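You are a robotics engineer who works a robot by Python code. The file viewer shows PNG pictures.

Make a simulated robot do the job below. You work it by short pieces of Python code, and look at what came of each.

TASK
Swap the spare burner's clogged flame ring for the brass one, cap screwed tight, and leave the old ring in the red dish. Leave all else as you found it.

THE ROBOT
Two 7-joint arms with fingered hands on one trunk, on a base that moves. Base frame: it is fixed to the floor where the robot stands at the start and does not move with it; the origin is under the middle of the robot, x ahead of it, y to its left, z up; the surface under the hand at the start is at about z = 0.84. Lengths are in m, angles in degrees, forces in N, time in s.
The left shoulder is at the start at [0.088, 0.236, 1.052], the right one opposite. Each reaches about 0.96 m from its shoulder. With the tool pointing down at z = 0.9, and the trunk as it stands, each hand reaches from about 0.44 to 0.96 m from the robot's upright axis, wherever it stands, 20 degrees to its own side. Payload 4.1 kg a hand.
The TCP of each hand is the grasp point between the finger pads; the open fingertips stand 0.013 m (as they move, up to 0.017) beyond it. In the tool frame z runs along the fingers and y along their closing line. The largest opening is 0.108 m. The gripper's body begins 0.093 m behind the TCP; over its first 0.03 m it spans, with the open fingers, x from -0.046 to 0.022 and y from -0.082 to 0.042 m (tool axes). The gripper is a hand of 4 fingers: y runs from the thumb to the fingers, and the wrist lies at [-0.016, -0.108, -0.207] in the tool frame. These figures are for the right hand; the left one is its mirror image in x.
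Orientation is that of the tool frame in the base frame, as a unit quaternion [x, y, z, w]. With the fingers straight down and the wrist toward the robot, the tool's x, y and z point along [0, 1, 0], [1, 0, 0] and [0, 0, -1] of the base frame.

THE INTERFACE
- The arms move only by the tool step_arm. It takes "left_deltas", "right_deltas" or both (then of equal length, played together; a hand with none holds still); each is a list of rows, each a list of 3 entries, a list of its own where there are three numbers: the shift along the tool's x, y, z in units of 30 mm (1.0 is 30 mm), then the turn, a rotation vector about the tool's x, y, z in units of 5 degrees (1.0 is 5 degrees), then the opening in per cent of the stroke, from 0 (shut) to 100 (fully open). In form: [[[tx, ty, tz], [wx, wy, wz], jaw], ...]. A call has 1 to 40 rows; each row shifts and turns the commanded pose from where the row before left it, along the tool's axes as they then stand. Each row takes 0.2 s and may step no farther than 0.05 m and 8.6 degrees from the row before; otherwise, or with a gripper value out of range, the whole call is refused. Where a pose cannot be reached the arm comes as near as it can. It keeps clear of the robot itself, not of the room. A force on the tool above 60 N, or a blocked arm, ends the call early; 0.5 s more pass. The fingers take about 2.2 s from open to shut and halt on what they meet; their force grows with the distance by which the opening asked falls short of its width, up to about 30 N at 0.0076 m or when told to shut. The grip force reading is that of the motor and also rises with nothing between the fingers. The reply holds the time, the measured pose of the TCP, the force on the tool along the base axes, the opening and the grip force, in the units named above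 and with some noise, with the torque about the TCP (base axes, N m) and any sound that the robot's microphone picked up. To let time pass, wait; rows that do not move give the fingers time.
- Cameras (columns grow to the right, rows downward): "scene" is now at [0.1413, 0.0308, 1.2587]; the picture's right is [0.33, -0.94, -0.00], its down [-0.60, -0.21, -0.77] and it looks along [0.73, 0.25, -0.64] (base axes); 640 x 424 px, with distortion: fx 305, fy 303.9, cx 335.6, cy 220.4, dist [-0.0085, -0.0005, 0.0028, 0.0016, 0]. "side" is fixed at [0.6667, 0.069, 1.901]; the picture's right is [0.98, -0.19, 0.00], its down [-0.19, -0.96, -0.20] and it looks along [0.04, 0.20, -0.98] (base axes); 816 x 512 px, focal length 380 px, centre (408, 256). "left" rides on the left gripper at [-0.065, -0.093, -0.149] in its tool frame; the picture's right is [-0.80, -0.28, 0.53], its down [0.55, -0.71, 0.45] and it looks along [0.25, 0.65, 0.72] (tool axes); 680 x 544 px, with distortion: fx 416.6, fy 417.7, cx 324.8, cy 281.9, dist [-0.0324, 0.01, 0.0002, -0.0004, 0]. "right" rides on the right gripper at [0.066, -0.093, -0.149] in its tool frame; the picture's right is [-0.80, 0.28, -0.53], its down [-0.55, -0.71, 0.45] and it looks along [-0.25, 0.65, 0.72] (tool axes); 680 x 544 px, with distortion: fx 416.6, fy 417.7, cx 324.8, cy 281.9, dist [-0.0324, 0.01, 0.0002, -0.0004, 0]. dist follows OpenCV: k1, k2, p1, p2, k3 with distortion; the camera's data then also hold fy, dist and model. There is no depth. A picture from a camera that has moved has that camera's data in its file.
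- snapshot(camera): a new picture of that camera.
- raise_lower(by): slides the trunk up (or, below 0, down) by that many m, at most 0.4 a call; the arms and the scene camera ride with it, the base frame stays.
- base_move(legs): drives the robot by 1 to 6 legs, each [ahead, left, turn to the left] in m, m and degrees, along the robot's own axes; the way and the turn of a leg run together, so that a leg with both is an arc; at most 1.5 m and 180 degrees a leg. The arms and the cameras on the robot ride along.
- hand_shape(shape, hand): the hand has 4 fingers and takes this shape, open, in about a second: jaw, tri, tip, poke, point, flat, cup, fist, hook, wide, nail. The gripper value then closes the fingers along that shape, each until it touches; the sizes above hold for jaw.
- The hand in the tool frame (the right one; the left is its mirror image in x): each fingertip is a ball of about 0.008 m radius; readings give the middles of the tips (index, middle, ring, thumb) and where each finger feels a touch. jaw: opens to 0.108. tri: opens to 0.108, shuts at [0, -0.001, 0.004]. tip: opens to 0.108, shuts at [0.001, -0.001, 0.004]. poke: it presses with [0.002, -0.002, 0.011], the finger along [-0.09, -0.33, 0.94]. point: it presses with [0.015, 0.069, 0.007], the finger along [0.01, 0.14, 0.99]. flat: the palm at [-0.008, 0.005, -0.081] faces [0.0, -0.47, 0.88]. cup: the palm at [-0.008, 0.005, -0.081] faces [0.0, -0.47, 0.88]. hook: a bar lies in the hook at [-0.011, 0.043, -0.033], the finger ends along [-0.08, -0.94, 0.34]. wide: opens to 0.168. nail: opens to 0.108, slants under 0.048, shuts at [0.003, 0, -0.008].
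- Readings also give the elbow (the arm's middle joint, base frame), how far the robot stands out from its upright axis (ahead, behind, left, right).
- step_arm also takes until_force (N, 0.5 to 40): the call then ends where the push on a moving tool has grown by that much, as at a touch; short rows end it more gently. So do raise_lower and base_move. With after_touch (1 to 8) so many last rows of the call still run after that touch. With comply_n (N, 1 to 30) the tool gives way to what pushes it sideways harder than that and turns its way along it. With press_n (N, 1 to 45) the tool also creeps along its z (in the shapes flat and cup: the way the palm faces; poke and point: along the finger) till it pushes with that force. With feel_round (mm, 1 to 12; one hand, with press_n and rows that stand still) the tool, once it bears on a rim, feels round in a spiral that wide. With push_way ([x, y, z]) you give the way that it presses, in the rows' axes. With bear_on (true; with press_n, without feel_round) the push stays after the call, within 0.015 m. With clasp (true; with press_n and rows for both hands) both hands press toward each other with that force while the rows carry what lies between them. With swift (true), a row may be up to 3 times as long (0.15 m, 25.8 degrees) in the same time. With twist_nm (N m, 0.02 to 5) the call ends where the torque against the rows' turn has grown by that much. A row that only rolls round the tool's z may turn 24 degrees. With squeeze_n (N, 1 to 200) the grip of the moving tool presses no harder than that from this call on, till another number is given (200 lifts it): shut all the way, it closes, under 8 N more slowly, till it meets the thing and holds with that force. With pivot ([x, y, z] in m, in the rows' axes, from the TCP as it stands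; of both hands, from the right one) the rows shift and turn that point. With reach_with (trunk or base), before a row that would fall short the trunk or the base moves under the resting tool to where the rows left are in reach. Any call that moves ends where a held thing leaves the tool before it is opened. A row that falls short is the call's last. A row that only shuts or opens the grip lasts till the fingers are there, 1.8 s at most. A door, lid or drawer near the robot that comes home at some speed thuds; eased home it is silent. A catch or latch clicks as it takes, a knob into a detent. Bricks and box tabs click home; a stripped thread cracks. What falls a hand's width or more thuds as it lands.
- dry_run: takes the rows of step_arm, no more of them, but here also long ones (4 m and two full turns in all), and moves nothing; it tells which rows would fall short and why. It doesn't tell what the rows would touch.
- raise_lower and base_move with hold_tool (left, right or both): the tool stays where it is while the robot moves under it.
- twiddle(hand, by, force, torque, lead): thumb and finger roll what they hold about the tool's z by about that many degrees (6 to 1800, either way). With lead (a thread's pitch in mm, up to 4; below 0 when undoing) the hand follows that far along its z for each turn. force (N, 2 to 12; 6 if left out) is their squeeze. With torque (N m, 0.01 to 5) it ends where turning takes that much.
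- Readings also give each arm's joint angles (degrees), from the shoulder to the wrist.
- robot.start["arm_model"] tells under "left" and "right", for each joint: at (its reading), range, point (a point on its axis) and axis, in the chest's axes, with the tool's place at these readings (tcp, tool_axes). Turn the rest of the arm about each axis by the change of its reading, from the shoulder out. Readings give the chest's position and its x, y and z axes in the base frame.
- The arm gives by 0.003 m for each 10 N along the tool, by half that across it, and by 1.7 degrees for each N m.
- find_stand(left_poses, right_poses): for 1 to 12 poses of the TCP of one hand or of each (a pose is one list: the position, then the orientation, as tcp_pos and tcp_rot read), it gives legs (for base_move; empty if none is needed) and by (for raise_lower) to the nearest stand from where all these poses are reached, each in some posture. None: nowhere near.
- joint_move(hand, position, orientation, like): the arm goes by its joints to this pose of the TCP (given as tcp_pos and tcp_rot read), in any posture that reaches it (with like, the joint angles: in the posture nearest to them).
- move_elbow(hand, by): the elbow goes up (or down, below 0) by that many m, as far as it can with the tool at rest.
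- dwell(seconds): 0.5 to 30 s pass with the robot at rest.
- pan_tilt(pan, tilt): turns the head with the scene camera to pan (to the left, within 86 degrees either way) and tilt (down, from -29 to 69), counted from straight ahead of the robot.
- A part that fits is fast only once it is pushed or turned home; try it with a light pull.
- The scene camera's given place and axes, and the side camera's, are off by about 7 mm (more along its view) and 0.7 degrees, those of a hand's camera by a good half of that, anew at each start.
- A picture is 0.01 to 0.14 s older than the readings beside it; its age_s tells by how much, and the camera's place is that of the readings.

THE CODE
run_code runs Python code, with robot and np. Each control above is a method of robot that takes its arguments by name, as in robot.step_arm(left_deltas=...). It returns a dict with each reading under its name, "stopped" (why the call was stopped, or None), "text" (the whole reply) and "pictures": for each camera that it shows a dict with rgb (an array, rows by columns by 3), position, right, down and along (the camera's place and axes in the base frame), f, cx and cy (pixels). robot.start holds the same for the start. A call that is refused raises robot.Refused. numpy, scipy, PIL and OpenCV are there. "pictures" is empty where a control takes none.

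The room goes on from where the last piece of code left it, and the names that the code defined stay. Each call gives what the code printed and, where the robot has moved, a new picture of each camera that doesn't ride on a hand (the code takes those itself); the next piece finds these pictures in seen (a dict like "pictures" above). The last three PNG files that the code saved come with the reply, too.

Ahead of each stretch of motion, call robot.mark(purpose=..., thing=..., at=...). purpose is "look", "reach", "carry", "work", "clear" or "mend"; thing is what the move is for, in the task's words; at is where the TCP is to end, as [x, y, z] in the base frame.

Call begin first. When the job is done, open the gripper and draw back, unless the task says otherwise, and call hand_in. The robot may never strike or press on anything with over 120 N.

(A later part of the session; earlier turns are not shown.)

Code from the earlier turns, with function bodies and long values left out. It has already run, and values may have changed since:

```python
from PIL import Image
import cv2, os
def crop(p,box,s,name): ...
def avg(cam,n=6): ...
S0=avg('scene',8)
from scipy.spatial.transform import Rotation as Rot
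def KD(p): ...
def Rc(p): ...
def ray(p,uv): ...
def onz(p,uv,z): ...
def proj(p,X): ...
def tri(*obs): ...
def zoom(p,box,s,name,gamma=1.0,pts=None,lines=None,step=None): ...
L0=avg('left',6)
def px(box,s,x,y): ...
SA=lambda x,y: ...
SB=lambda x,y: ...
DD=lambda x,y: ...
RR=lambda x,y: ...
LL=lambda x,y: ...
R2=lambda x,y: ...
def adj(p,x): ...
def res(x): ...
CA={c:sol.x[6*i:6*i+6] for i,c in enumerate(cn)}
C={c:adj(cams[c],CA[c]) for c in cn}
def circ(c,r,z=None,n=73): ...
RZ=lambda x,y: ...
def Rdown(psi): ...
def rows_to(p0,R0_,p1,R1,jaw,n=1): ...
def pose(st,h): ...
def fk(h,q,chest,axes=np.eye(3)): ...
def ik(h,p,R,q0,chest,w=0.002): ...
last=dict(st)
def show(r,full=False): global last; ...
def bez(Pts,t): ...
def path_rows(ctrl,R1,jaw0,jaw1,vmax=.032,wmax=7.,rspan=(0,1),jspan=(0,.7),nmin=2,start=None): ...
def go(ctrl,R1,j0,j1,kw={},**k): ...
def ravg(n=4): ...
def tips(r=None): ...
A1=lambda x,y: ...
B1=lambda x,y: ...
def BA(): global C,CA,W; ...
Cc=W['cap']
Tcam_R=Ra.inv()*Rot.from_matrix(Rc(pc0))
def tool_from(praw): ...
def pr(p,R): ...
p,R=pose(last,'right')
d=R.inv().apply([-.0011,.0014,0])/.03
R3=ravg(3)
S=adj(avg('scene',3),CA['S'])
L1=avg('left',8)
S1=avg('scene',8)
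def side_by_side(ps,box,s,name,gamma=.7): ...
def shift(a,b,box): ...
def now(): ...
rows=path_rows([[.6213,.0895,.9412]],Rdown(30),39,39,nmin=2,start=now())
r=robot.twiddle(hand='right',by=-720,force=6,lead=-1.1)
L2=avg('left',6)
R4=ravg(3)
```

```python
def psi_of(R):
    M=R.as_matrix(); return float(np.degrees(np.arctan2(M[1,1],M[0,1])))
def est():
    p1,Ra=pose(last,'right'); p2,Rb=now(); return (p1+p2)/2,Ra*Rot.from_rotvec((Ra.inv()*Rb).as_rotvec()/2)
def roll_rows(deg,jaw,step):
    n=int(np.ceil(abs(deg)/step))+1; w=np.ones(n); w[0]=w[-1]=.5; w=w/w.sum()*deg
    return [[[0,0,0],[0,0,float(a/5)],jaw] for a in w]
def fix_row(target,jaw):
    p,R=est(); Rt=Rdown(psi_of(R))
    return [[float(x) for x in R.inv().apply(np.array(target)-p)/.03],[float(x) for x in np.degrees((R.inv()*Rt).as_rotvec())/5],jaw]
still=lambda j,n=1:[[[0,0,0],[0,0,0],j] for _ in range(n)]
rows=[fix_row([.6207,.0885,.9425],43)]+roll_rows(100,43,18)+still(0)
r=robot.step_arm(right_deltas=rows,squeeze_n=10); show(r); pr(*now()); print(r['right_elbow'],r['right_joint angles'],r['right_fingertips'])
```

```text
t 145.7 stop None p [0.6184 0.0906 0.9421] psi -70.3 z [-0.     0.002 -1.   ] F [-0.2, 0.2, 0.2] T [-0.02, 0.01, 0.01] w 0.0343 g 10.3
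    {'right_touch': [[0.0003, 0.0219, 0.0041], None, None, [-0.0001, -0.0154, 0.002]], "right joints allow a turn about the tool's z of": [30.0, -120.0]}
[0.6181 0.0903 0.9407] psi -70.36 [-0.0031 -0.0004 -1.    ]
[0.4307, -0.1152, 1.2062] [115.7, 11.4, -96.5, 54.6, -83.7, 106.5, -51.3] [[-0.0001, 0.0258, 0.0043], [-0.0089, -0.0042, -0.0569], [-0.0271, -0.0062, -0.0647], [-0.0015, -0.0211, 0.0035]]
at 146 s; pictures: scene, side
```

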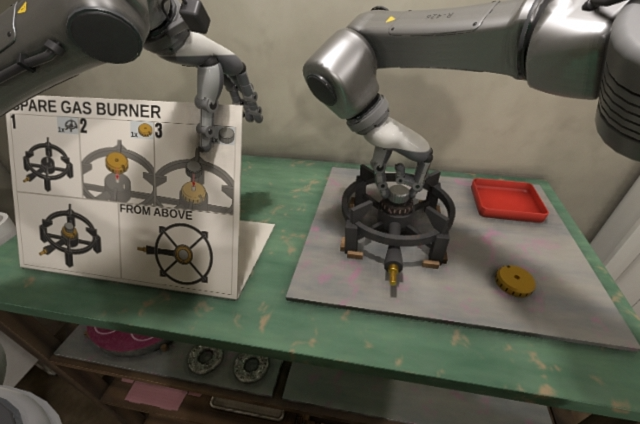

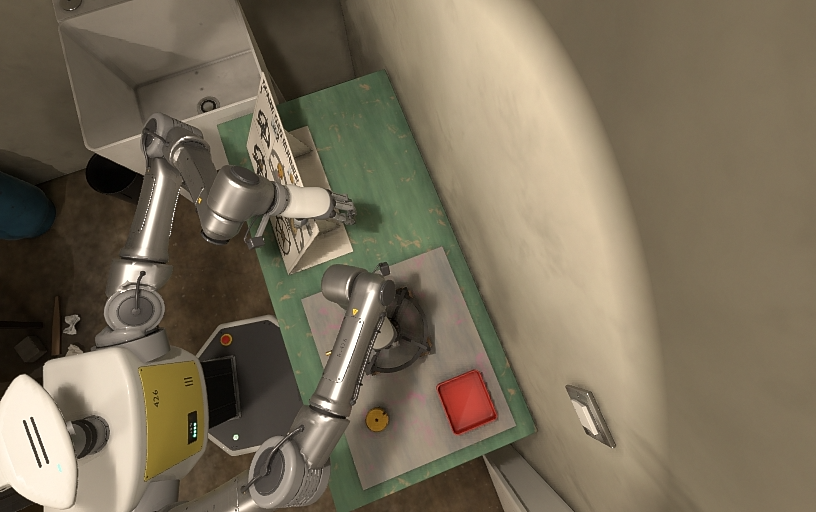

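```python
up=lambda d,j=0:[[[0,0,-d/.03],[0,0,0],j]]
rows=roll_rows(-110,0,13)+up(.002)+still(0,3)
r=robot.step_arm(right_deltas=rows); show(r); pr(*now()); print(r['right_fingertips'])
L3=avg('left',4)
side_by_side([L0,L3],(625,65,680,180),10,'a.png')
```

```text
t 148.6 stop None p [0.6213 0.0871 0.9437] psi 39.9 z [ 0.003 -0.004 -1.   ] F [-0.3, -5.0, -3.1] T [0.01, 0.04, -0.02] w 0.0331 g 9.8
    {'left_mean force': [0.22, -0.04, 0.2], 'right_mean force': [-0.64, -4.93, -3.17], 'right_touch': [[-0.0001, 0.0192, 0.004], None, None, [-0.001, -0.0163, 0.0026]], "right joints allow a turn about the tool's z of": [140.0, -10.0]}
[0.6206 0.0869 0.9427] psi 39.91 [ 0.0075 -0.0038 -1.    ]
[[-0.0002, 0.0247, 0.0042], [-0.0093, -0.0021, -0.0634], [-0.0278, -0.0043, -0.0708], [-0.0018, -0.0222, 0.0033]]
at 149 s; pictures: scene, side, a.png
```

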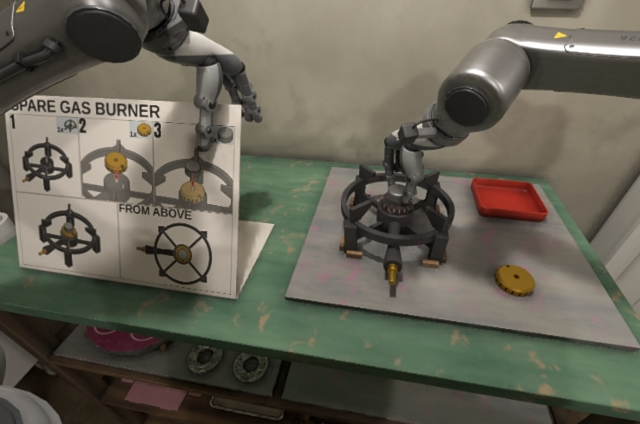

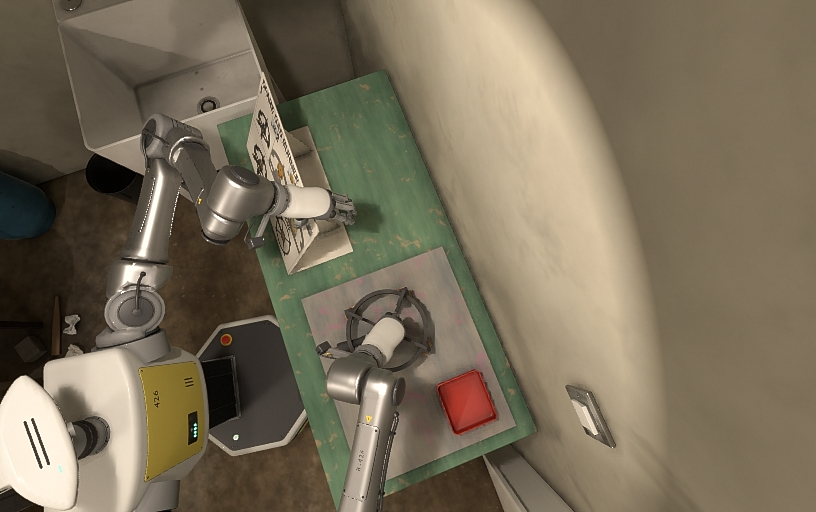

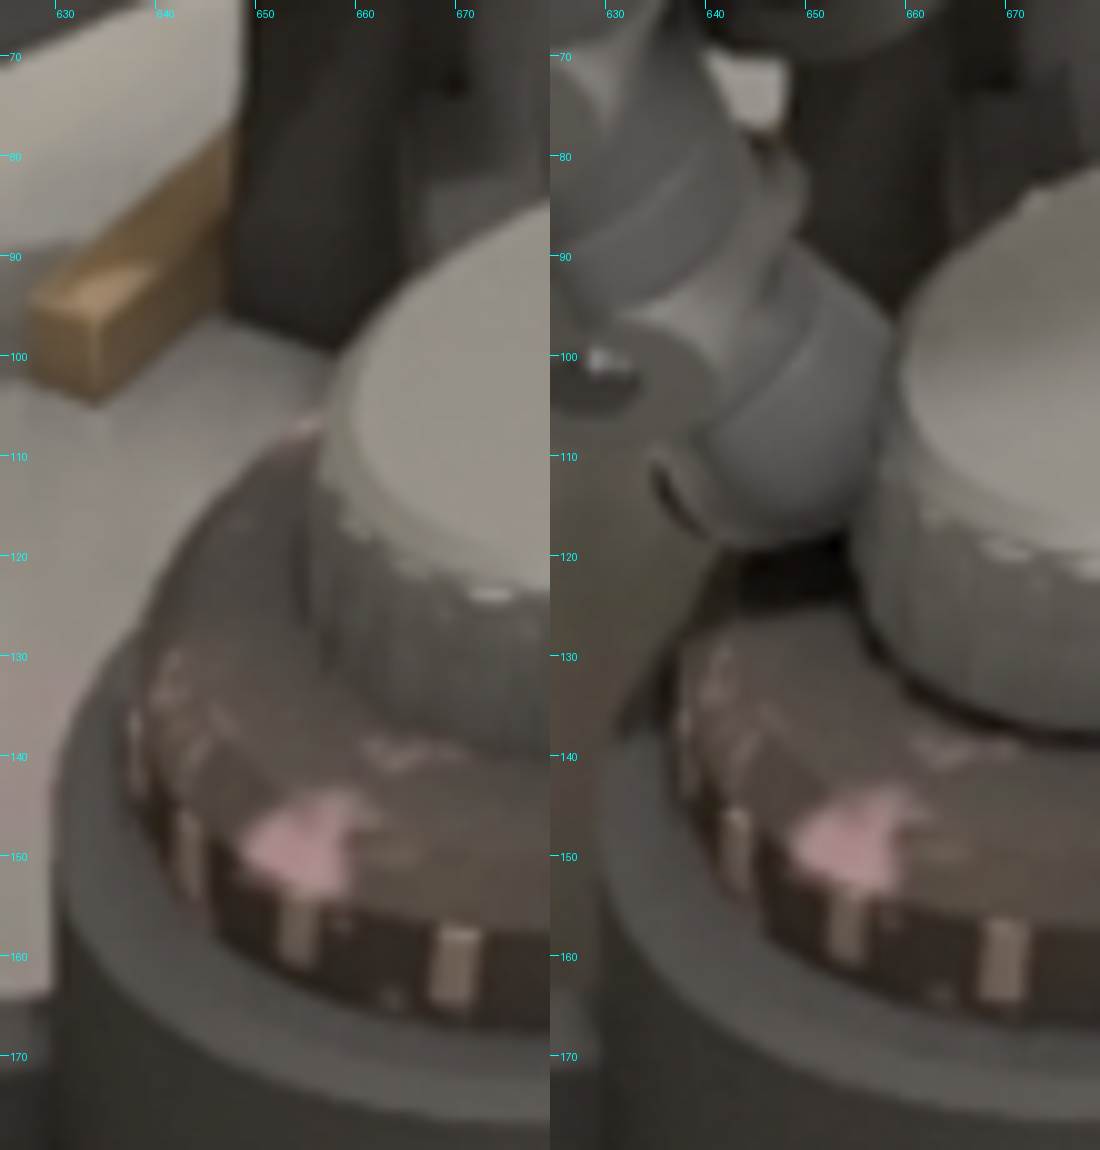

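```python
turned=850
def undo_stroke():
    global turned
    rows=still(43)+up(-.0017,43)+roll_rows(110,43,20)+still(0)
    r=robot.step_arm(right_deltas=rows); show(r)
    if r['stopped'] or r['right_grip_force']<5: return 'odd'
    r=robot.step_arm(right_deltas=roll_rows(-110,0,13)+up(.002)+still(0,3)); show(r); turned+=110
    if r['stopped']: return 'odd'
    return 'free' if r['right_mean force'][2]>-1.5 else None
for i in range(4):
    s=undo_stroke(); print(turned,s)
    if s: break
L3=avg('left',4)
side_by_side([L0,L3],(625,65,680,180),10,'a.png')
```

```text
t 153.9 stop None p [0.6207 0.0875 0.9421] psi -70.4 z [ 0.  0. -1.] F [-0.7, -1.1, 0.6] T [0.01, 0.02, -0.02] w 0.0331 g 10.1
    {'right_touch': [[0.0014, 0.0197, 0.0037], None, None, [-0.0025, -0.0154, 0.0025]], "right joints allow a turn about the tool's z of": [30.0, -120.0]}
t 157.2 stop None p [0.6197 0.0886 0.9431] psi 40.0 z [ 0.005 -0.003 -1.   ] F [2.3, -5.9, -2.7] T [-0.03, 0.0, 0.01] w 0.0317 g 9.8
    {'left_mean force': [-0.14, 0.2, -0.35], 'right_mean force': [2.68, -6.35, -2.27], 'right_touch': [[-0.0001, 0.0185, 0.0043], None, None, [-0.0014, -0.018, 0.0024]], "right joints allow a turn about the tool's z of": [140.0, -10.0]}
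960 None
t 162.8 stop None p [0.6206 0.0899 0.943 ] psi -70.4 z [ 0.001  0.004 -1.   ] F [-0.9, -0.2, -0.4] T [0.02, -0.03, 0.01] w 0.0342 g 4.7
    {'right_touch': [[0.0015, 0.0196, 0.0046], None, None, [-0.0005, -0.0156, 0.0031]], "right joints allow a turn about the tool's z of": [30.0, -120.0]}
960 odd
at 163 s; pictures: scene, side, a.png
```

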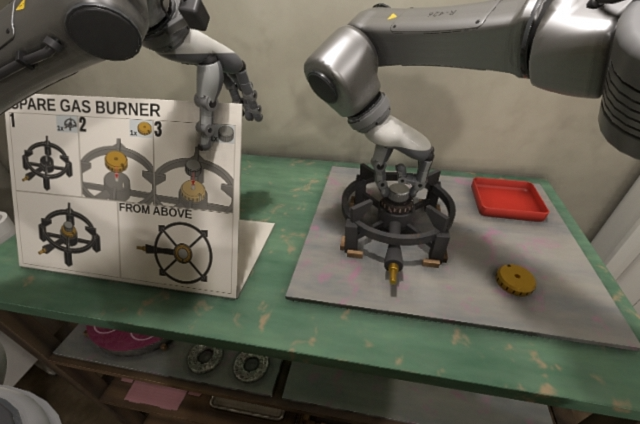

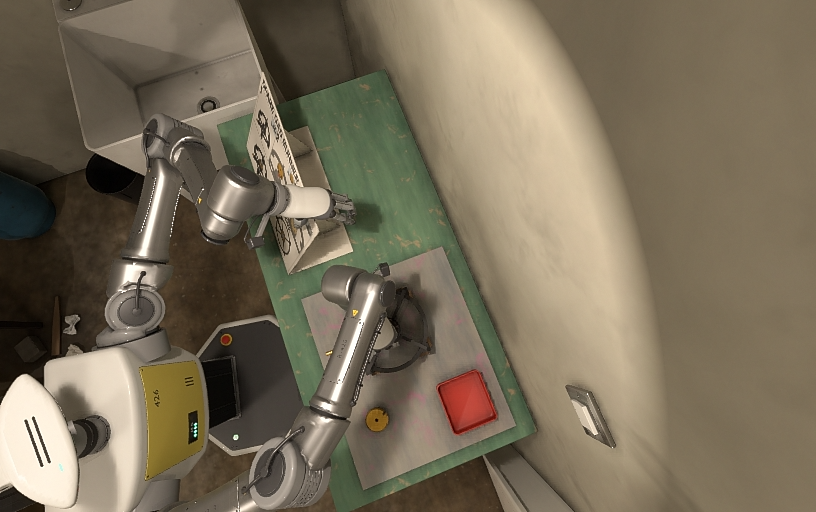

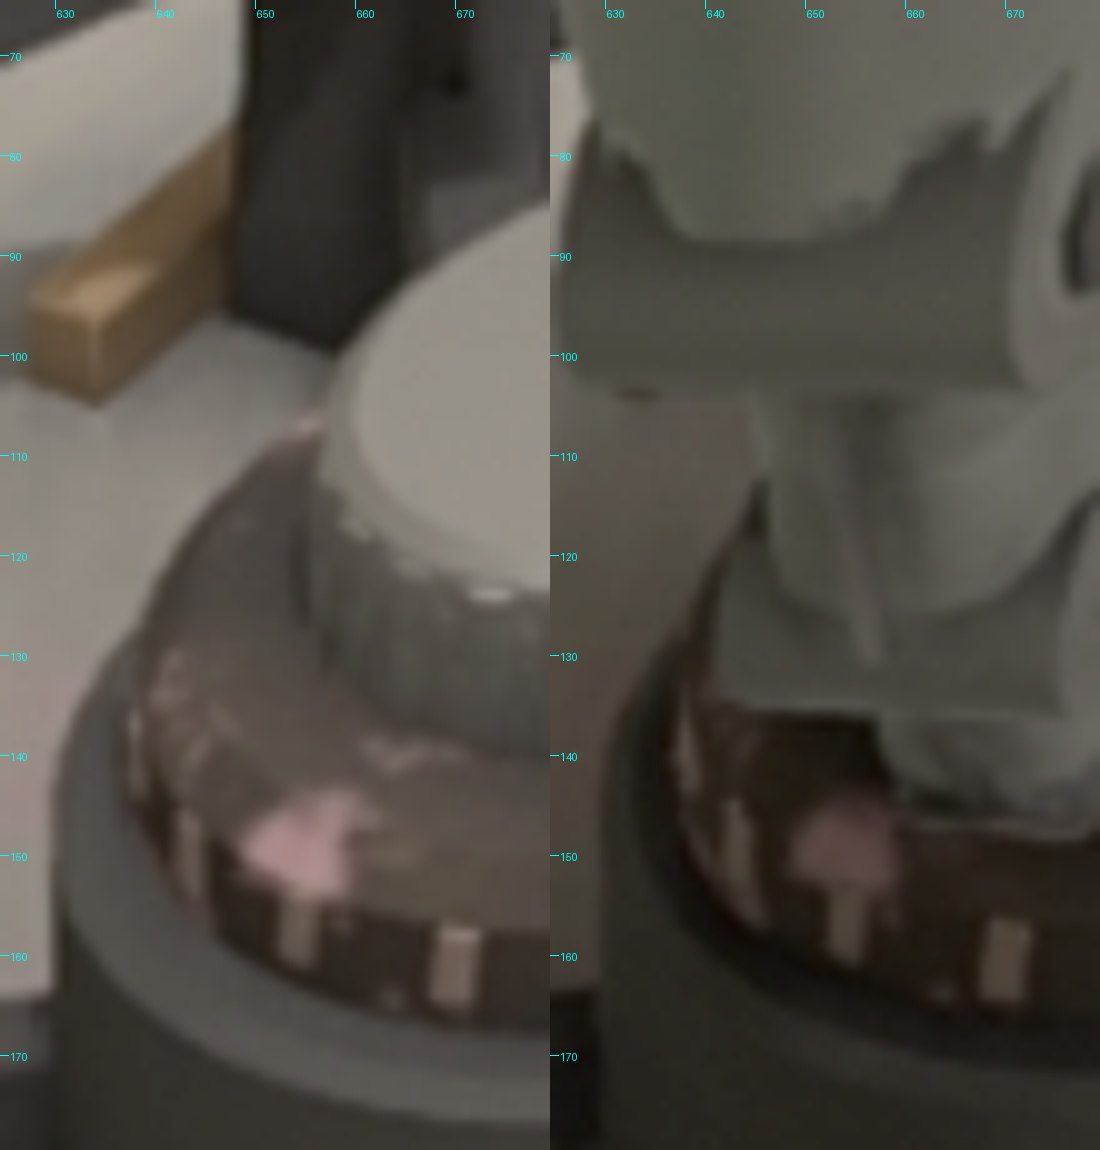

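```python
def turn_pull():
    global turned
    r=robot.step_arm(right_deltas=roll_rows(-110,0,13)+up(.0022)+still(0,3)); show(r); turned+=110
    if r['stopped']: return 'odd'
    return 'free' if r['right_mean force'][2]>-1.4 else None
def undo_stroke():
    rows=still(43)+up(-.0019,43)+roll_rows(110,43,20)+still(0)
    r=robot.step_arm(right_deltas=rows); show(r)
    t=r.get('right_touch')
    if r['stopped'] or not t or t[0] is None or t[3] is None: return 'odd'
    return turn_pull()
s=turn_pull(); print(turned,s)
for i in range(3):
    if s: break
    s=undo_stroke(); print(turned,s)
L3=avg('left',4)
side_by_side([L0,L3],(625,65,680,180),10,'a.png')
```

```text
t 165.9 stop None p [0.6189 0.0899 0.9437] psi 39.7 z [ 0.001  0.006 -1.   ] F [-1.4, -1.1, 0.1] T [0.02, 0.0, 0.0] w 0.0331 g 4.1
    {'left_mean force': [-0.31, -0.22, -0.05], 'right_mean force': [-1.95, -0.26, -0.23], 'right_touch': [[-0.0004, 0.0189, 0.0045], None, None, [-0.0007, -0.017, 0.0032]], "right joints allow a turn about the tool's z of": [140.0, -10.0]}
1070 free
at 166 s; pictures: scene, side, a.png
```

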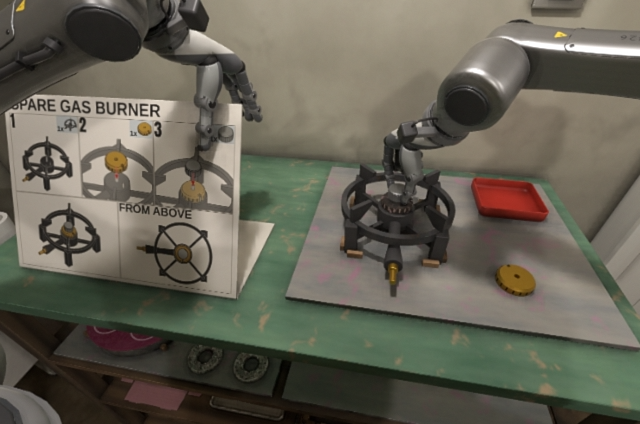

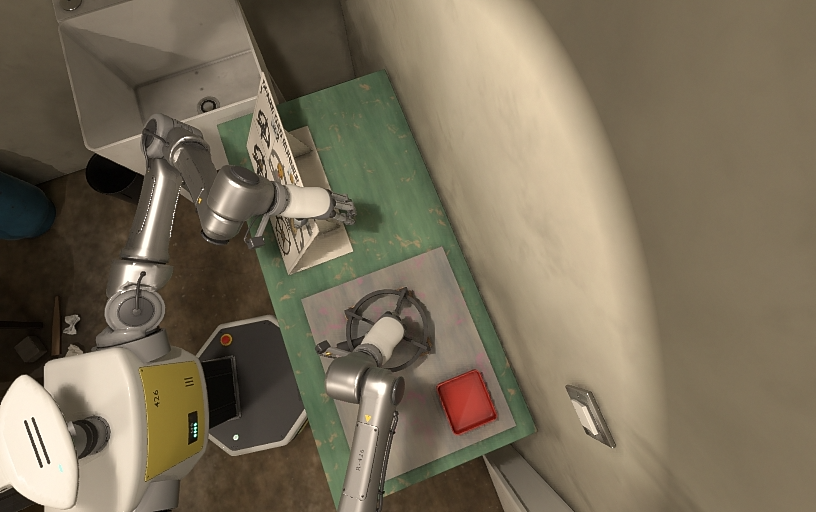

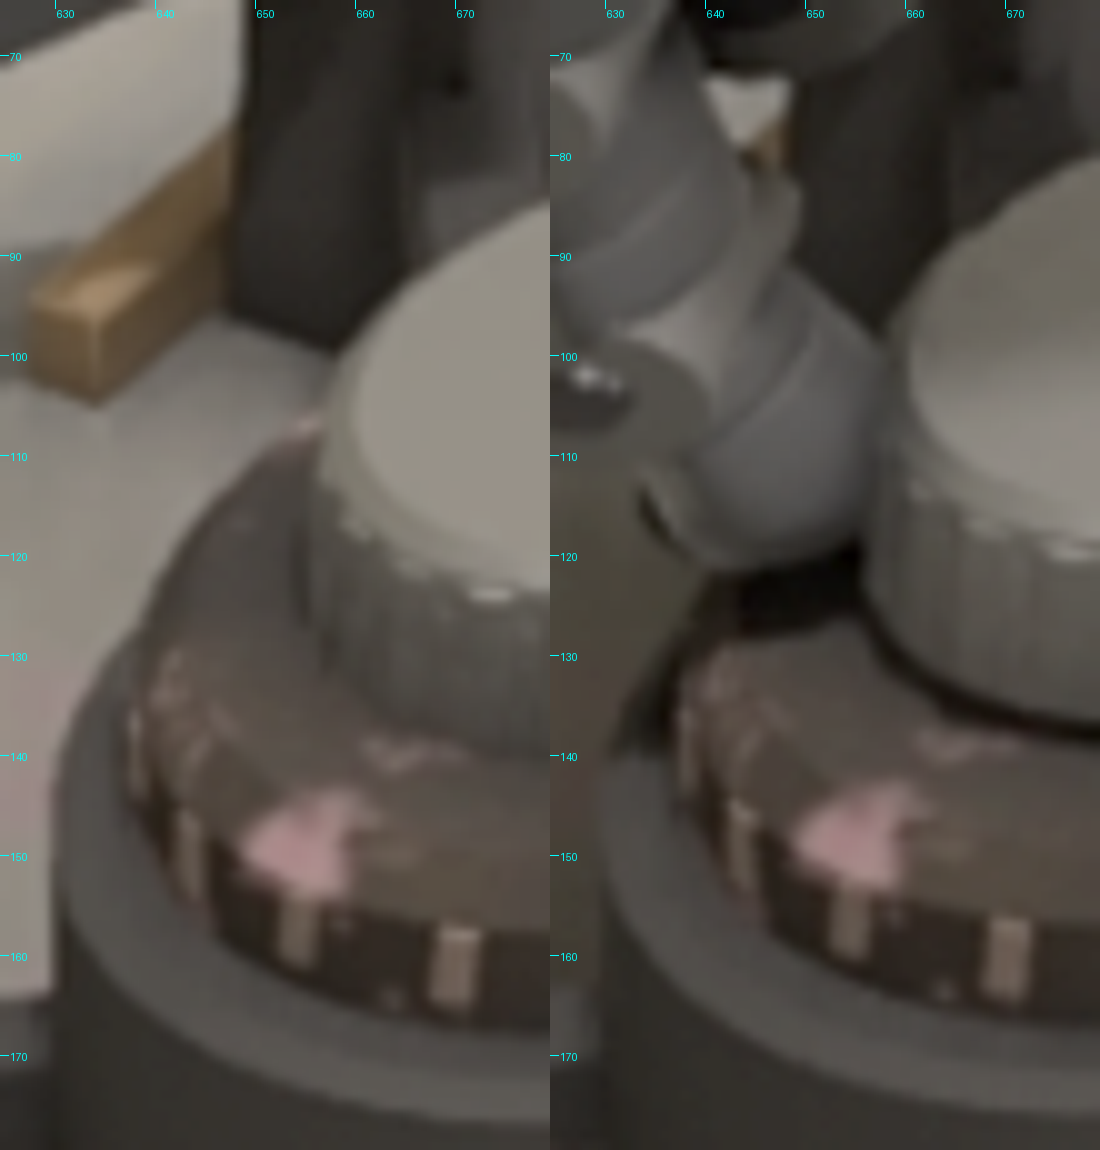

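```python
r=robot.step_arm(right_deltas=up(.0015)*3+still(0,2),until_force=3); show(r); pr(*now())
L3=avg('left',4)
side_by_side([L0,L3],(625,65,680,180),10,'a.png')
R4=ravg(3); zoom(R4,(180,250,420,520),4,'b.png',0.7,pts=proj(R4,tips()),lines=[proj(R4,circ(Cc,.017))])
```

```text
t 167.0 stop stopped in row 3 (right hand): the force on the tool changed by as much as was asked; the commanded pose now lies on the row's line, as far along as the tool got p [0.6188 0.0896 0.9441] psi 39.6 z [ 0.002  0.004 -1.   ] F [-2.1, -1.0, -0.5] T [0.04, -0.01, -0.01] w 0.032 g 9.0
    {'right_touch': [[-0.0005, 0.0187, 0.0047], None, None, [-0.0005, -0.0167, 0.0023]], "right joints allow a turn about the tool's z of": [140.0, -10.0], 'stopped in row 3 (right hand)': "the force on the tool changed by as much as was asked; the commanded pose now lies on the row's line, as far along as the tool got"}
[0.6193 0.0894 0.9442] psi 39.53 [ 0.0029  0.0038 -1.    ]
at 167 s; pictures: scene, side, a.png, b.png
```

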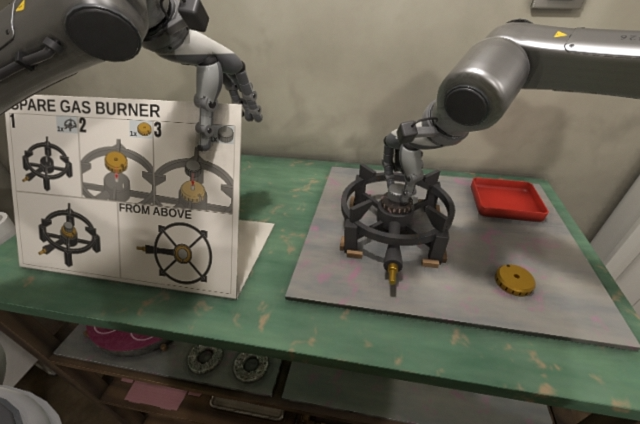

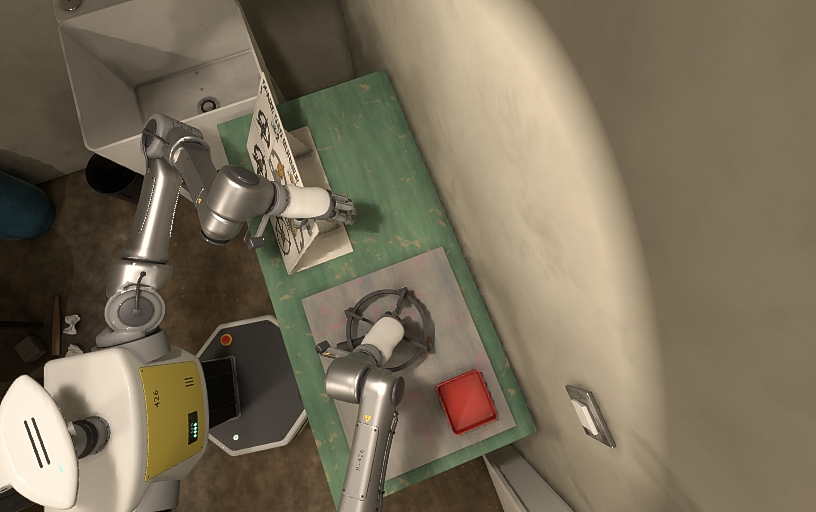

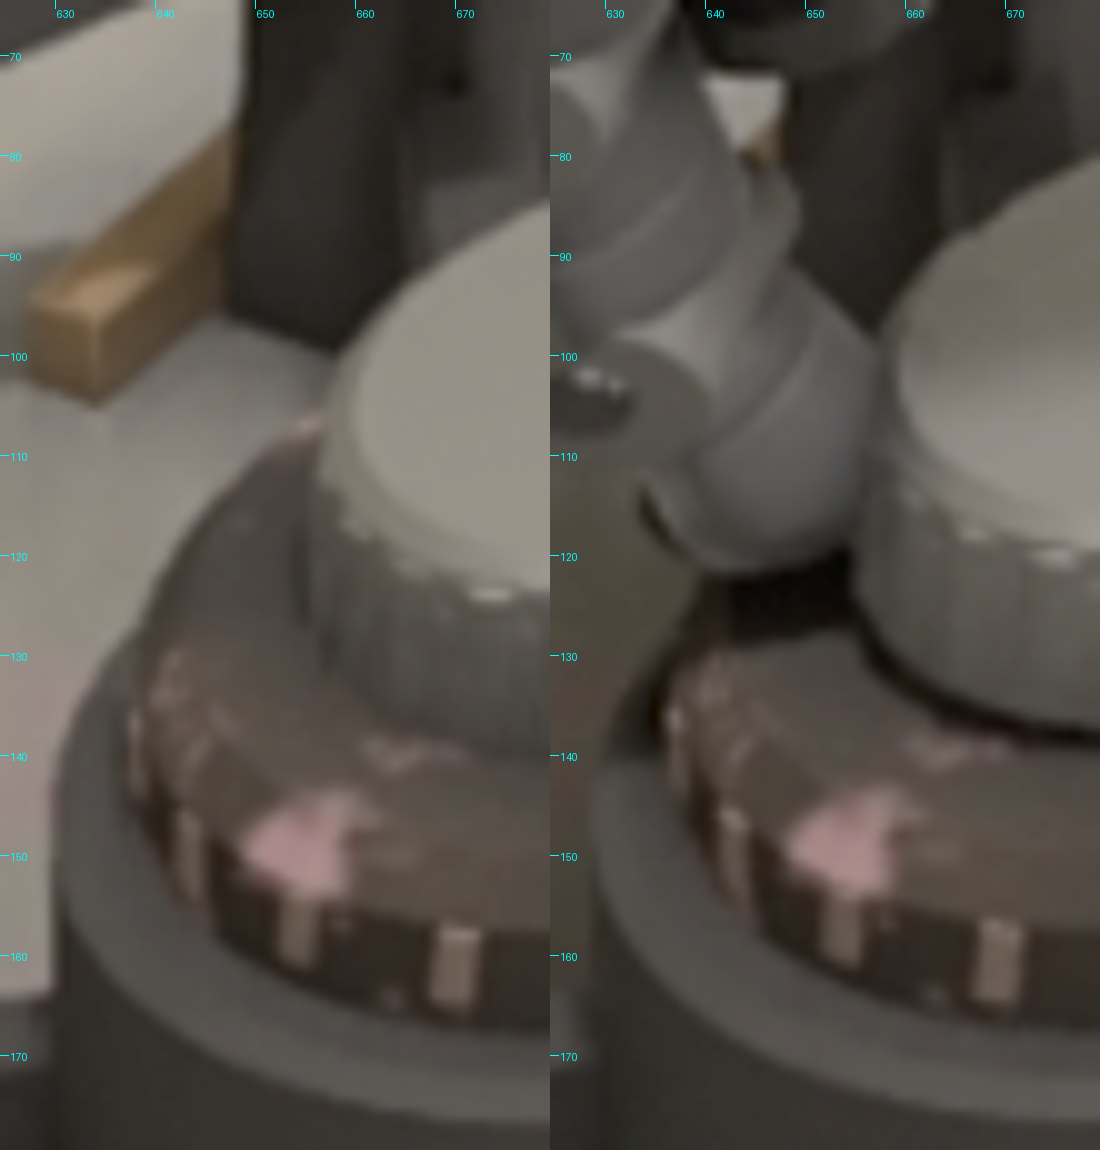

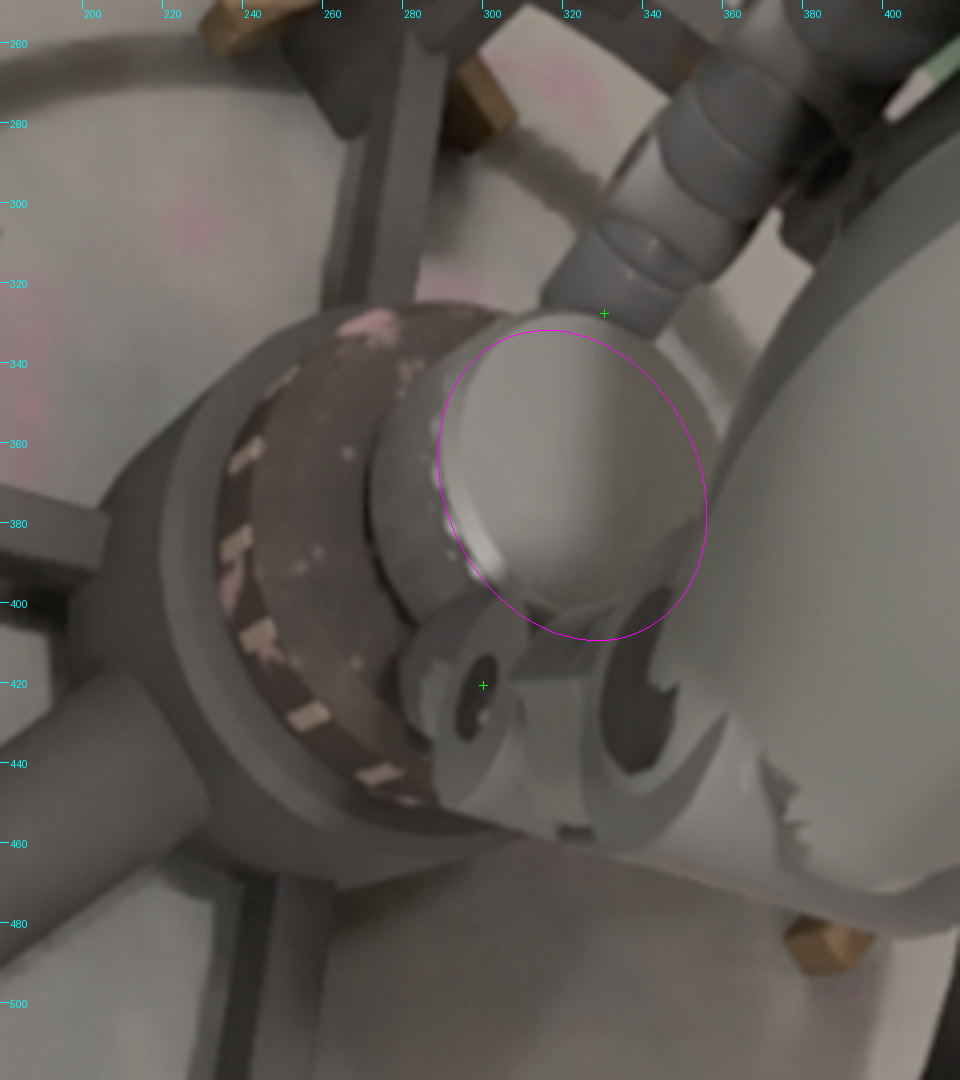

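```python
def turn_pull():
    global turned
    r=robot.step_arm(right_deltas=roll_rows(-110,0,13)+up(.0033)+still(0,3)); show(r); turned+=110
    if r['stopped']: return 'odd'
    return 'free' if r['right_mean force'][2]>-1.2 else None
def undo_stroke(dn=.003):
    rows=still(43)+(up(-dn,43) if dn else [])+roll_rows(110,43,20)+still(0)
    r=robot.step_arm(right_deltas=rows); show(r)
    t=r.get('right_touch')
    if r['stopped'] or not t or t[0] is None or t[3] is None: return 'odd'
    return turn_pull()
s=undo_stroke(0); print(turned,s)
for i in range(3):
    if s: break
    s=undo_stroke(); print(turned,s)
L3=avg('left',4)
side_by_side([L0,L3],(625,65,680,180),10,'a.png')
```

```text
t 171.7 stop None p [0.6203 0.0896 0.943 ] psi -70.2 z [-0.001  0.004 -1.   ] F [-0.7, -1.3, -0.8] T [0.02, 0.06, -0.01] w 0.0347 g 6.6
    {'right_touch': [[0.0008, 0.0225, 0.0035], None, None, [0.0002, -0.0157, 0.003]], "right joints allow a turn about the tool's z of": [30.0, -120.0]}
t 175.0 stop None p [0.6215 0.0881 0.9452] psi 39.9 z [ 0.003 -0.004 -1.   ] F [2.7, -5.7, -4.9] T [-0.03, 0.03, 0.0] w 0.0323 g 10.0
    {'left_mean force': [-0.17, 0.09, -0.07], 'right_mean force': [1.93, -6.07, -4.55], 'right_touch': [[0.0011, 0.019, 0.0038], None, None, [-0.0023, -0.0186, 0.0029]], "right joints allow a turn about the tool's z of": [140.0, -10.0]}
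1180 None
t 180.9 stop None p [0.6214 0.0892 0.9446] psi -70.1 z [ 0.  0. -1.] F [0.6, -0.8, -0.1] T [-0.01, 0.02, 0.02] w 0.0323 g 9.9
    {'right_touch': [[-0.0011, 0.0199, 0.0038], None, None, [-0.0005, -0.0173, 0.0017]], "right joints allow a turn about the tool's z of": [30.0, -120.0]}
t 184.2 stop None p [0.6217 0.0881 0.9458] psi 39.8 z [-0.     0.004 -1.   ] F [1.3, -3.4, -6.0] T [0.01, 0.01, -0.06] w 0.0322 g 10.8
    {'left_mean force': [-0.1, -0.05, -0.22], 'right_mean force': [0.28, -3.31, -6.09], 'right_touch': [[0.0001, 0.0176, 0.0039], None, None, [-0.0009, -0.0176, 0.0015]], "right joints allow a turn about the tool's z of": [140.0, -10.0]}
1290 None
t 190.0 stop None p [0.6199 0.0899 0.9457] psi -70.3 z [-0.002 -0.    -1.   ] F [0.3, -0.3, -0.5] T [-0.01, -0.01, 0.0] w 0.0328 g 10.4
    {'right_touch': [[-0.0001, 0.0203, 0.003], None, None, [-0.0009, -0.016, 0.0019]], "right joints allow a turn about the tool's z of": [30.0, -120.0]}
t 193.3 stop None p [0.6206 0.0872 0.9465] psi 39.8 z [ 0.003  0.001 -1.   ] F [3.7, -6.0, -2.2] T [-0.01, 0.0, -0.03] w 0.032 g 10.0
    {'left_mean force': [-0.09, 0.1, -0.13], 'right_mean force': [2.66, -6.13, -3.11], 'right_touch': [[0.0, 0.0186, 0.003], None, None, [-0.0005, -0.0168, 0.0019]], "right joints allow a turn about the tool's z of": [140.0, -10.0]}
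1400 None
t 198.6 stop None p [0.6192 0.0909 0.9461] psi -70.5 z [-0.004  0.001 -1.   ] F [0.0, -0.8, 0.4] T [-0.01, 0.01, 0.0] w 0.0329 g 4.7
    {'right_touch': [[0.0006, 0.0208, 0.004], None, None, [0.0011, -0.0158, 0.0028]], "right joints allow a turn about the tool's z of": [30.0, -120.0]}
t 201.9 stop None p [0.6193 0.0879 0.9487] psi 39.8 z [ 0.002 -0.001 -1.   ] F [1.0, -2.8, -1.1] T [-0.06, 0.0, -0.01] w 0.0309 g 10.0
    {'left_mean force': [-0.31, -0.19, 0.05], 'right_mean force': [1.16, -2.96, -1.7], 'right_touch': [[0.0025, 0.0207, 0.0047], None, None, [0.0, -0.0166, 0.0034]], "right joints allow a turn about the tool's z of": [140.0, -10.0]}
1510 None
at 202 s; pictures: scene, side, a.png
```

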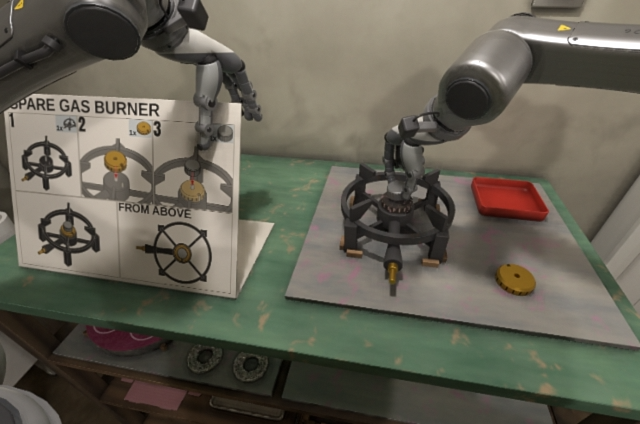

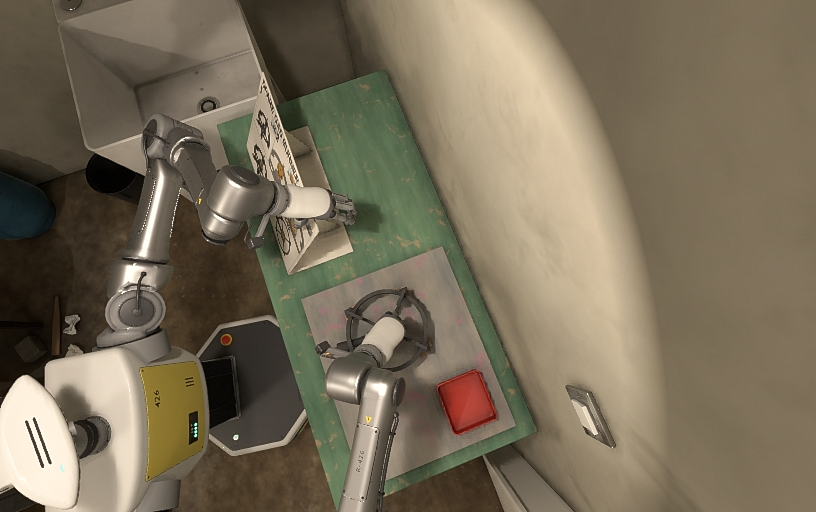

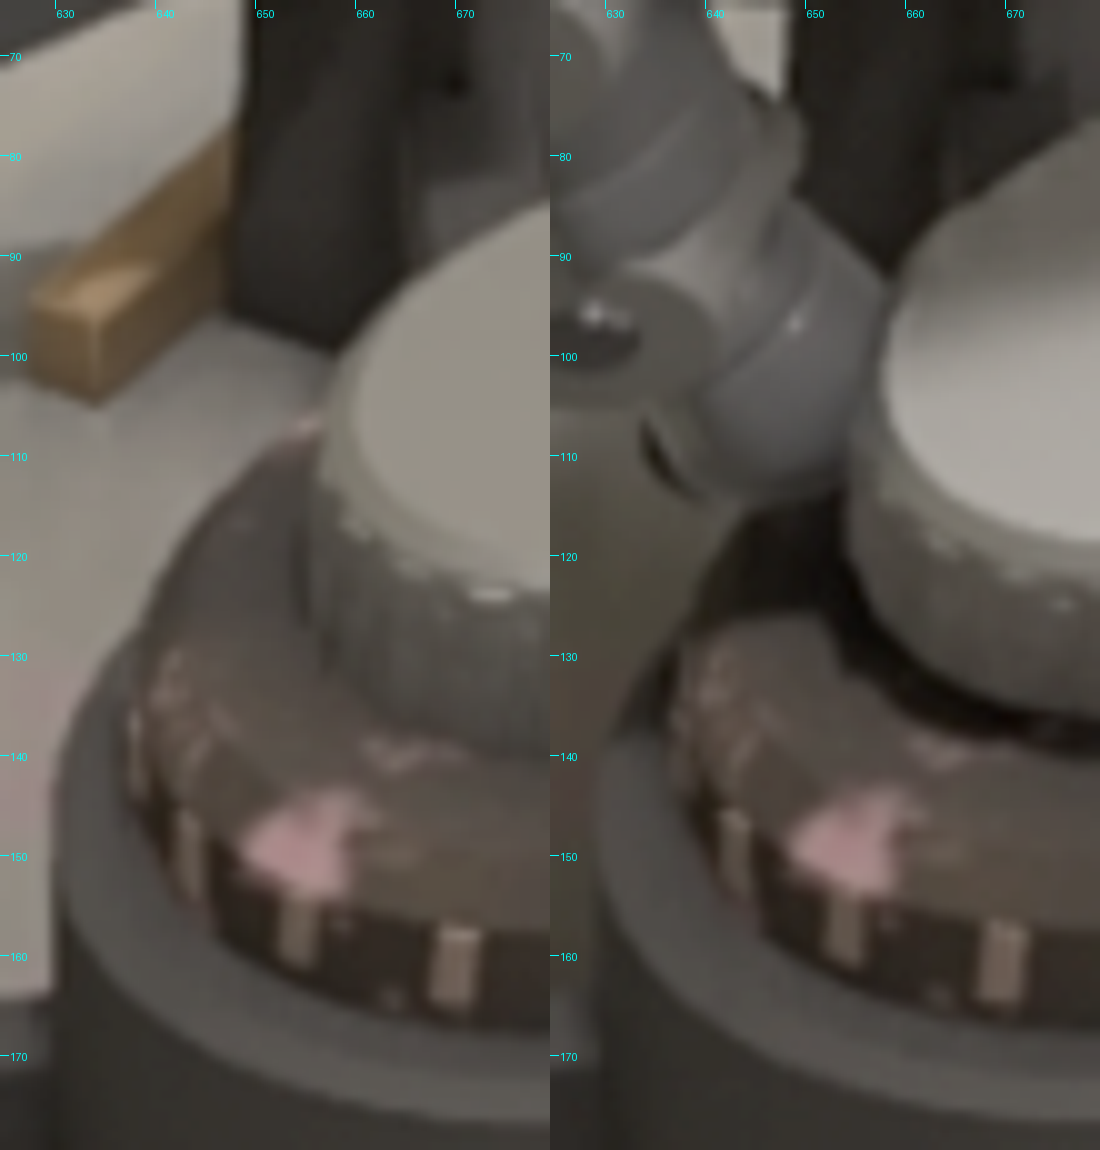

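```python
R5=ravg(4); zoom(R5,(220,270,400,480),5,'a.png',0.7,pts=proj(R5,tips()),lines=[proj(R5,circ(Cc,.017,.950))])
S=adj(avg('scene',6),CA['S']); zoom(S,(370,170,425,220),18,'b.png',0.7,pts=proj(S,tips()))
pr(*now()); print(last['right_fingertips'])
```

```text
[0.6211 0.0876 0.9482] psi 39.86 [ 0.0037 -0.004  -1.    ]
[[-0.0001, 0.0253, 0.0041], [-0.0093, -0.0038, -0.0625], [-0.0272, -0.0045, -0.0709], [-0.0003, -0.0224, 0.0019]]
at 202 s; pictures: a.png, b.png
```

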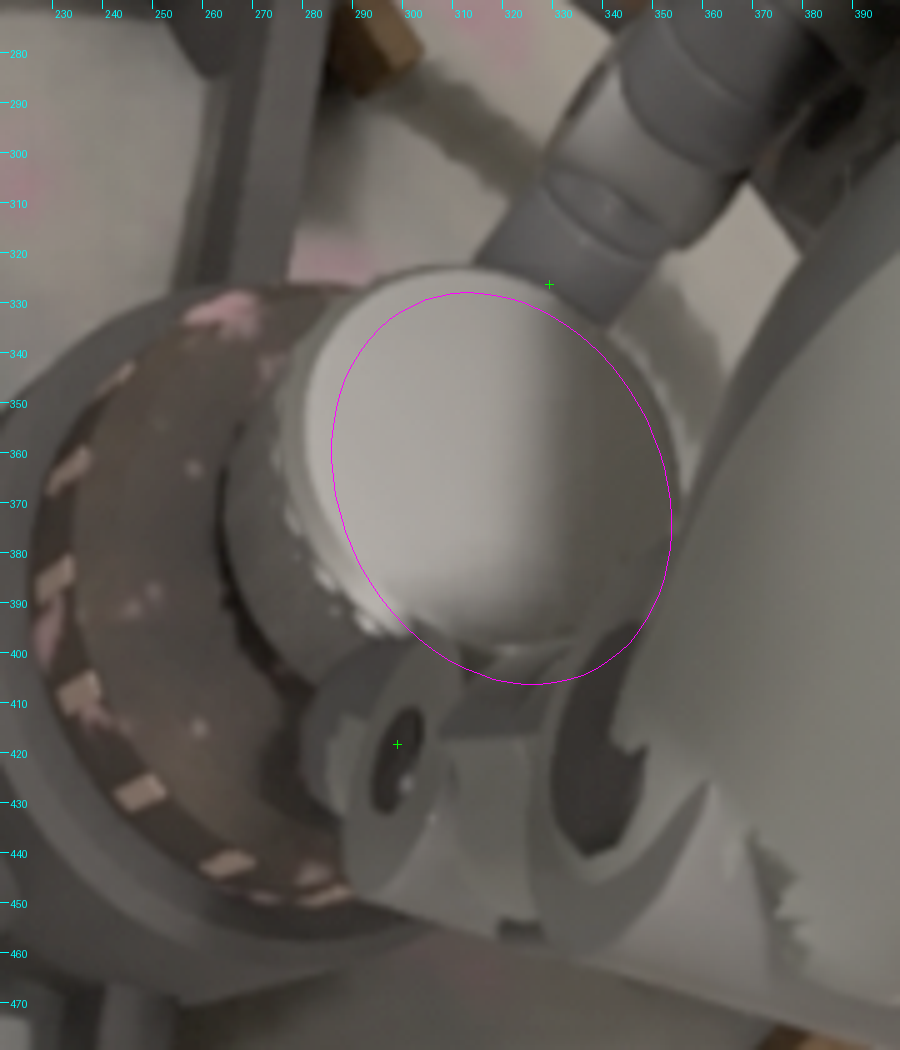

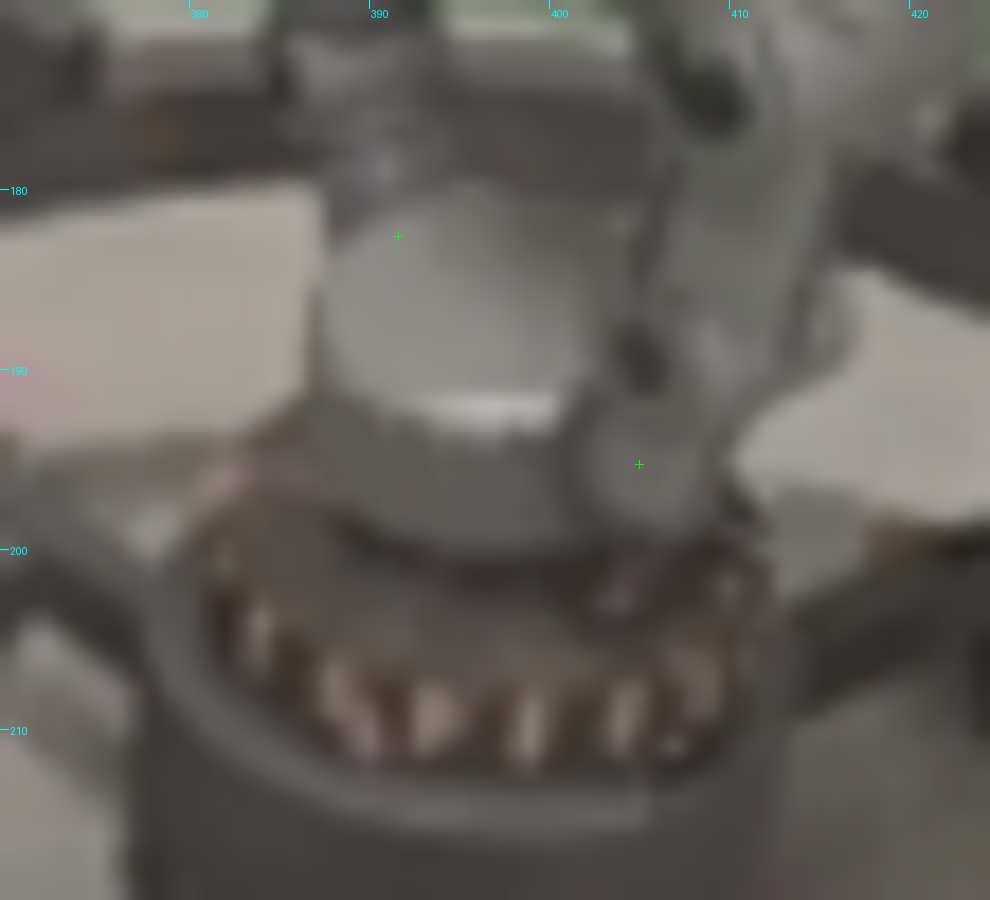

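```python
robot.mark(purpose='carry',thing='cap',at=[0.62,-0.075,0.866])
p,R=est()
def sh(v,j=0): return [[[float(x) for x in R.inv().apply(v)/.03],[0,0,0],j]]
rows=sh([.0006,-.0014,.001])+sh([0,0,.002])+sh([0,0,.003])+sh([0,0,.004])*6
r=robot.step_arm(right_deltas=rows,until_force=4); show(r); pr(*now())
R6raw=avg('right',4); R6=adj(R6raw,CA['R']); st6=last
zoom(R6,(190,270,400,490),5,'a.png',0.7,pts=proj(R6,tips()))
S=adj(avg('scene',6),CA['S']); zoom(S,(365,160,430,220),16,'b.png',0.7,pts=proj(S,tips()))
L4=avg('left',4); side_by_side([L0,L4],(625,45,680,180),8,'c.png')
```

```text
t 204.2 stop None p [0.6204 0.0874 0.9785] psi 39.7 z [-0.001 -0.002 -1.   ] F [0.9, -0.2, -1.0] T [0.0, 0.01, -0.01] w 0.0309 g 10.1
    {'right_touch': [[0.0025, 0.0198, 0.004], None, None, [-0.0002, -0.0164, 0.0031]], "right joints allow a turn about the tool's z of": [140.0, -10.0]}
[0.6219 0.0889 0.9772] psi 39.66 [ 0.0014 -0.0011 -1.    ]
at 204 s; pictures: scene, side, a.png, b.png, c.png
```

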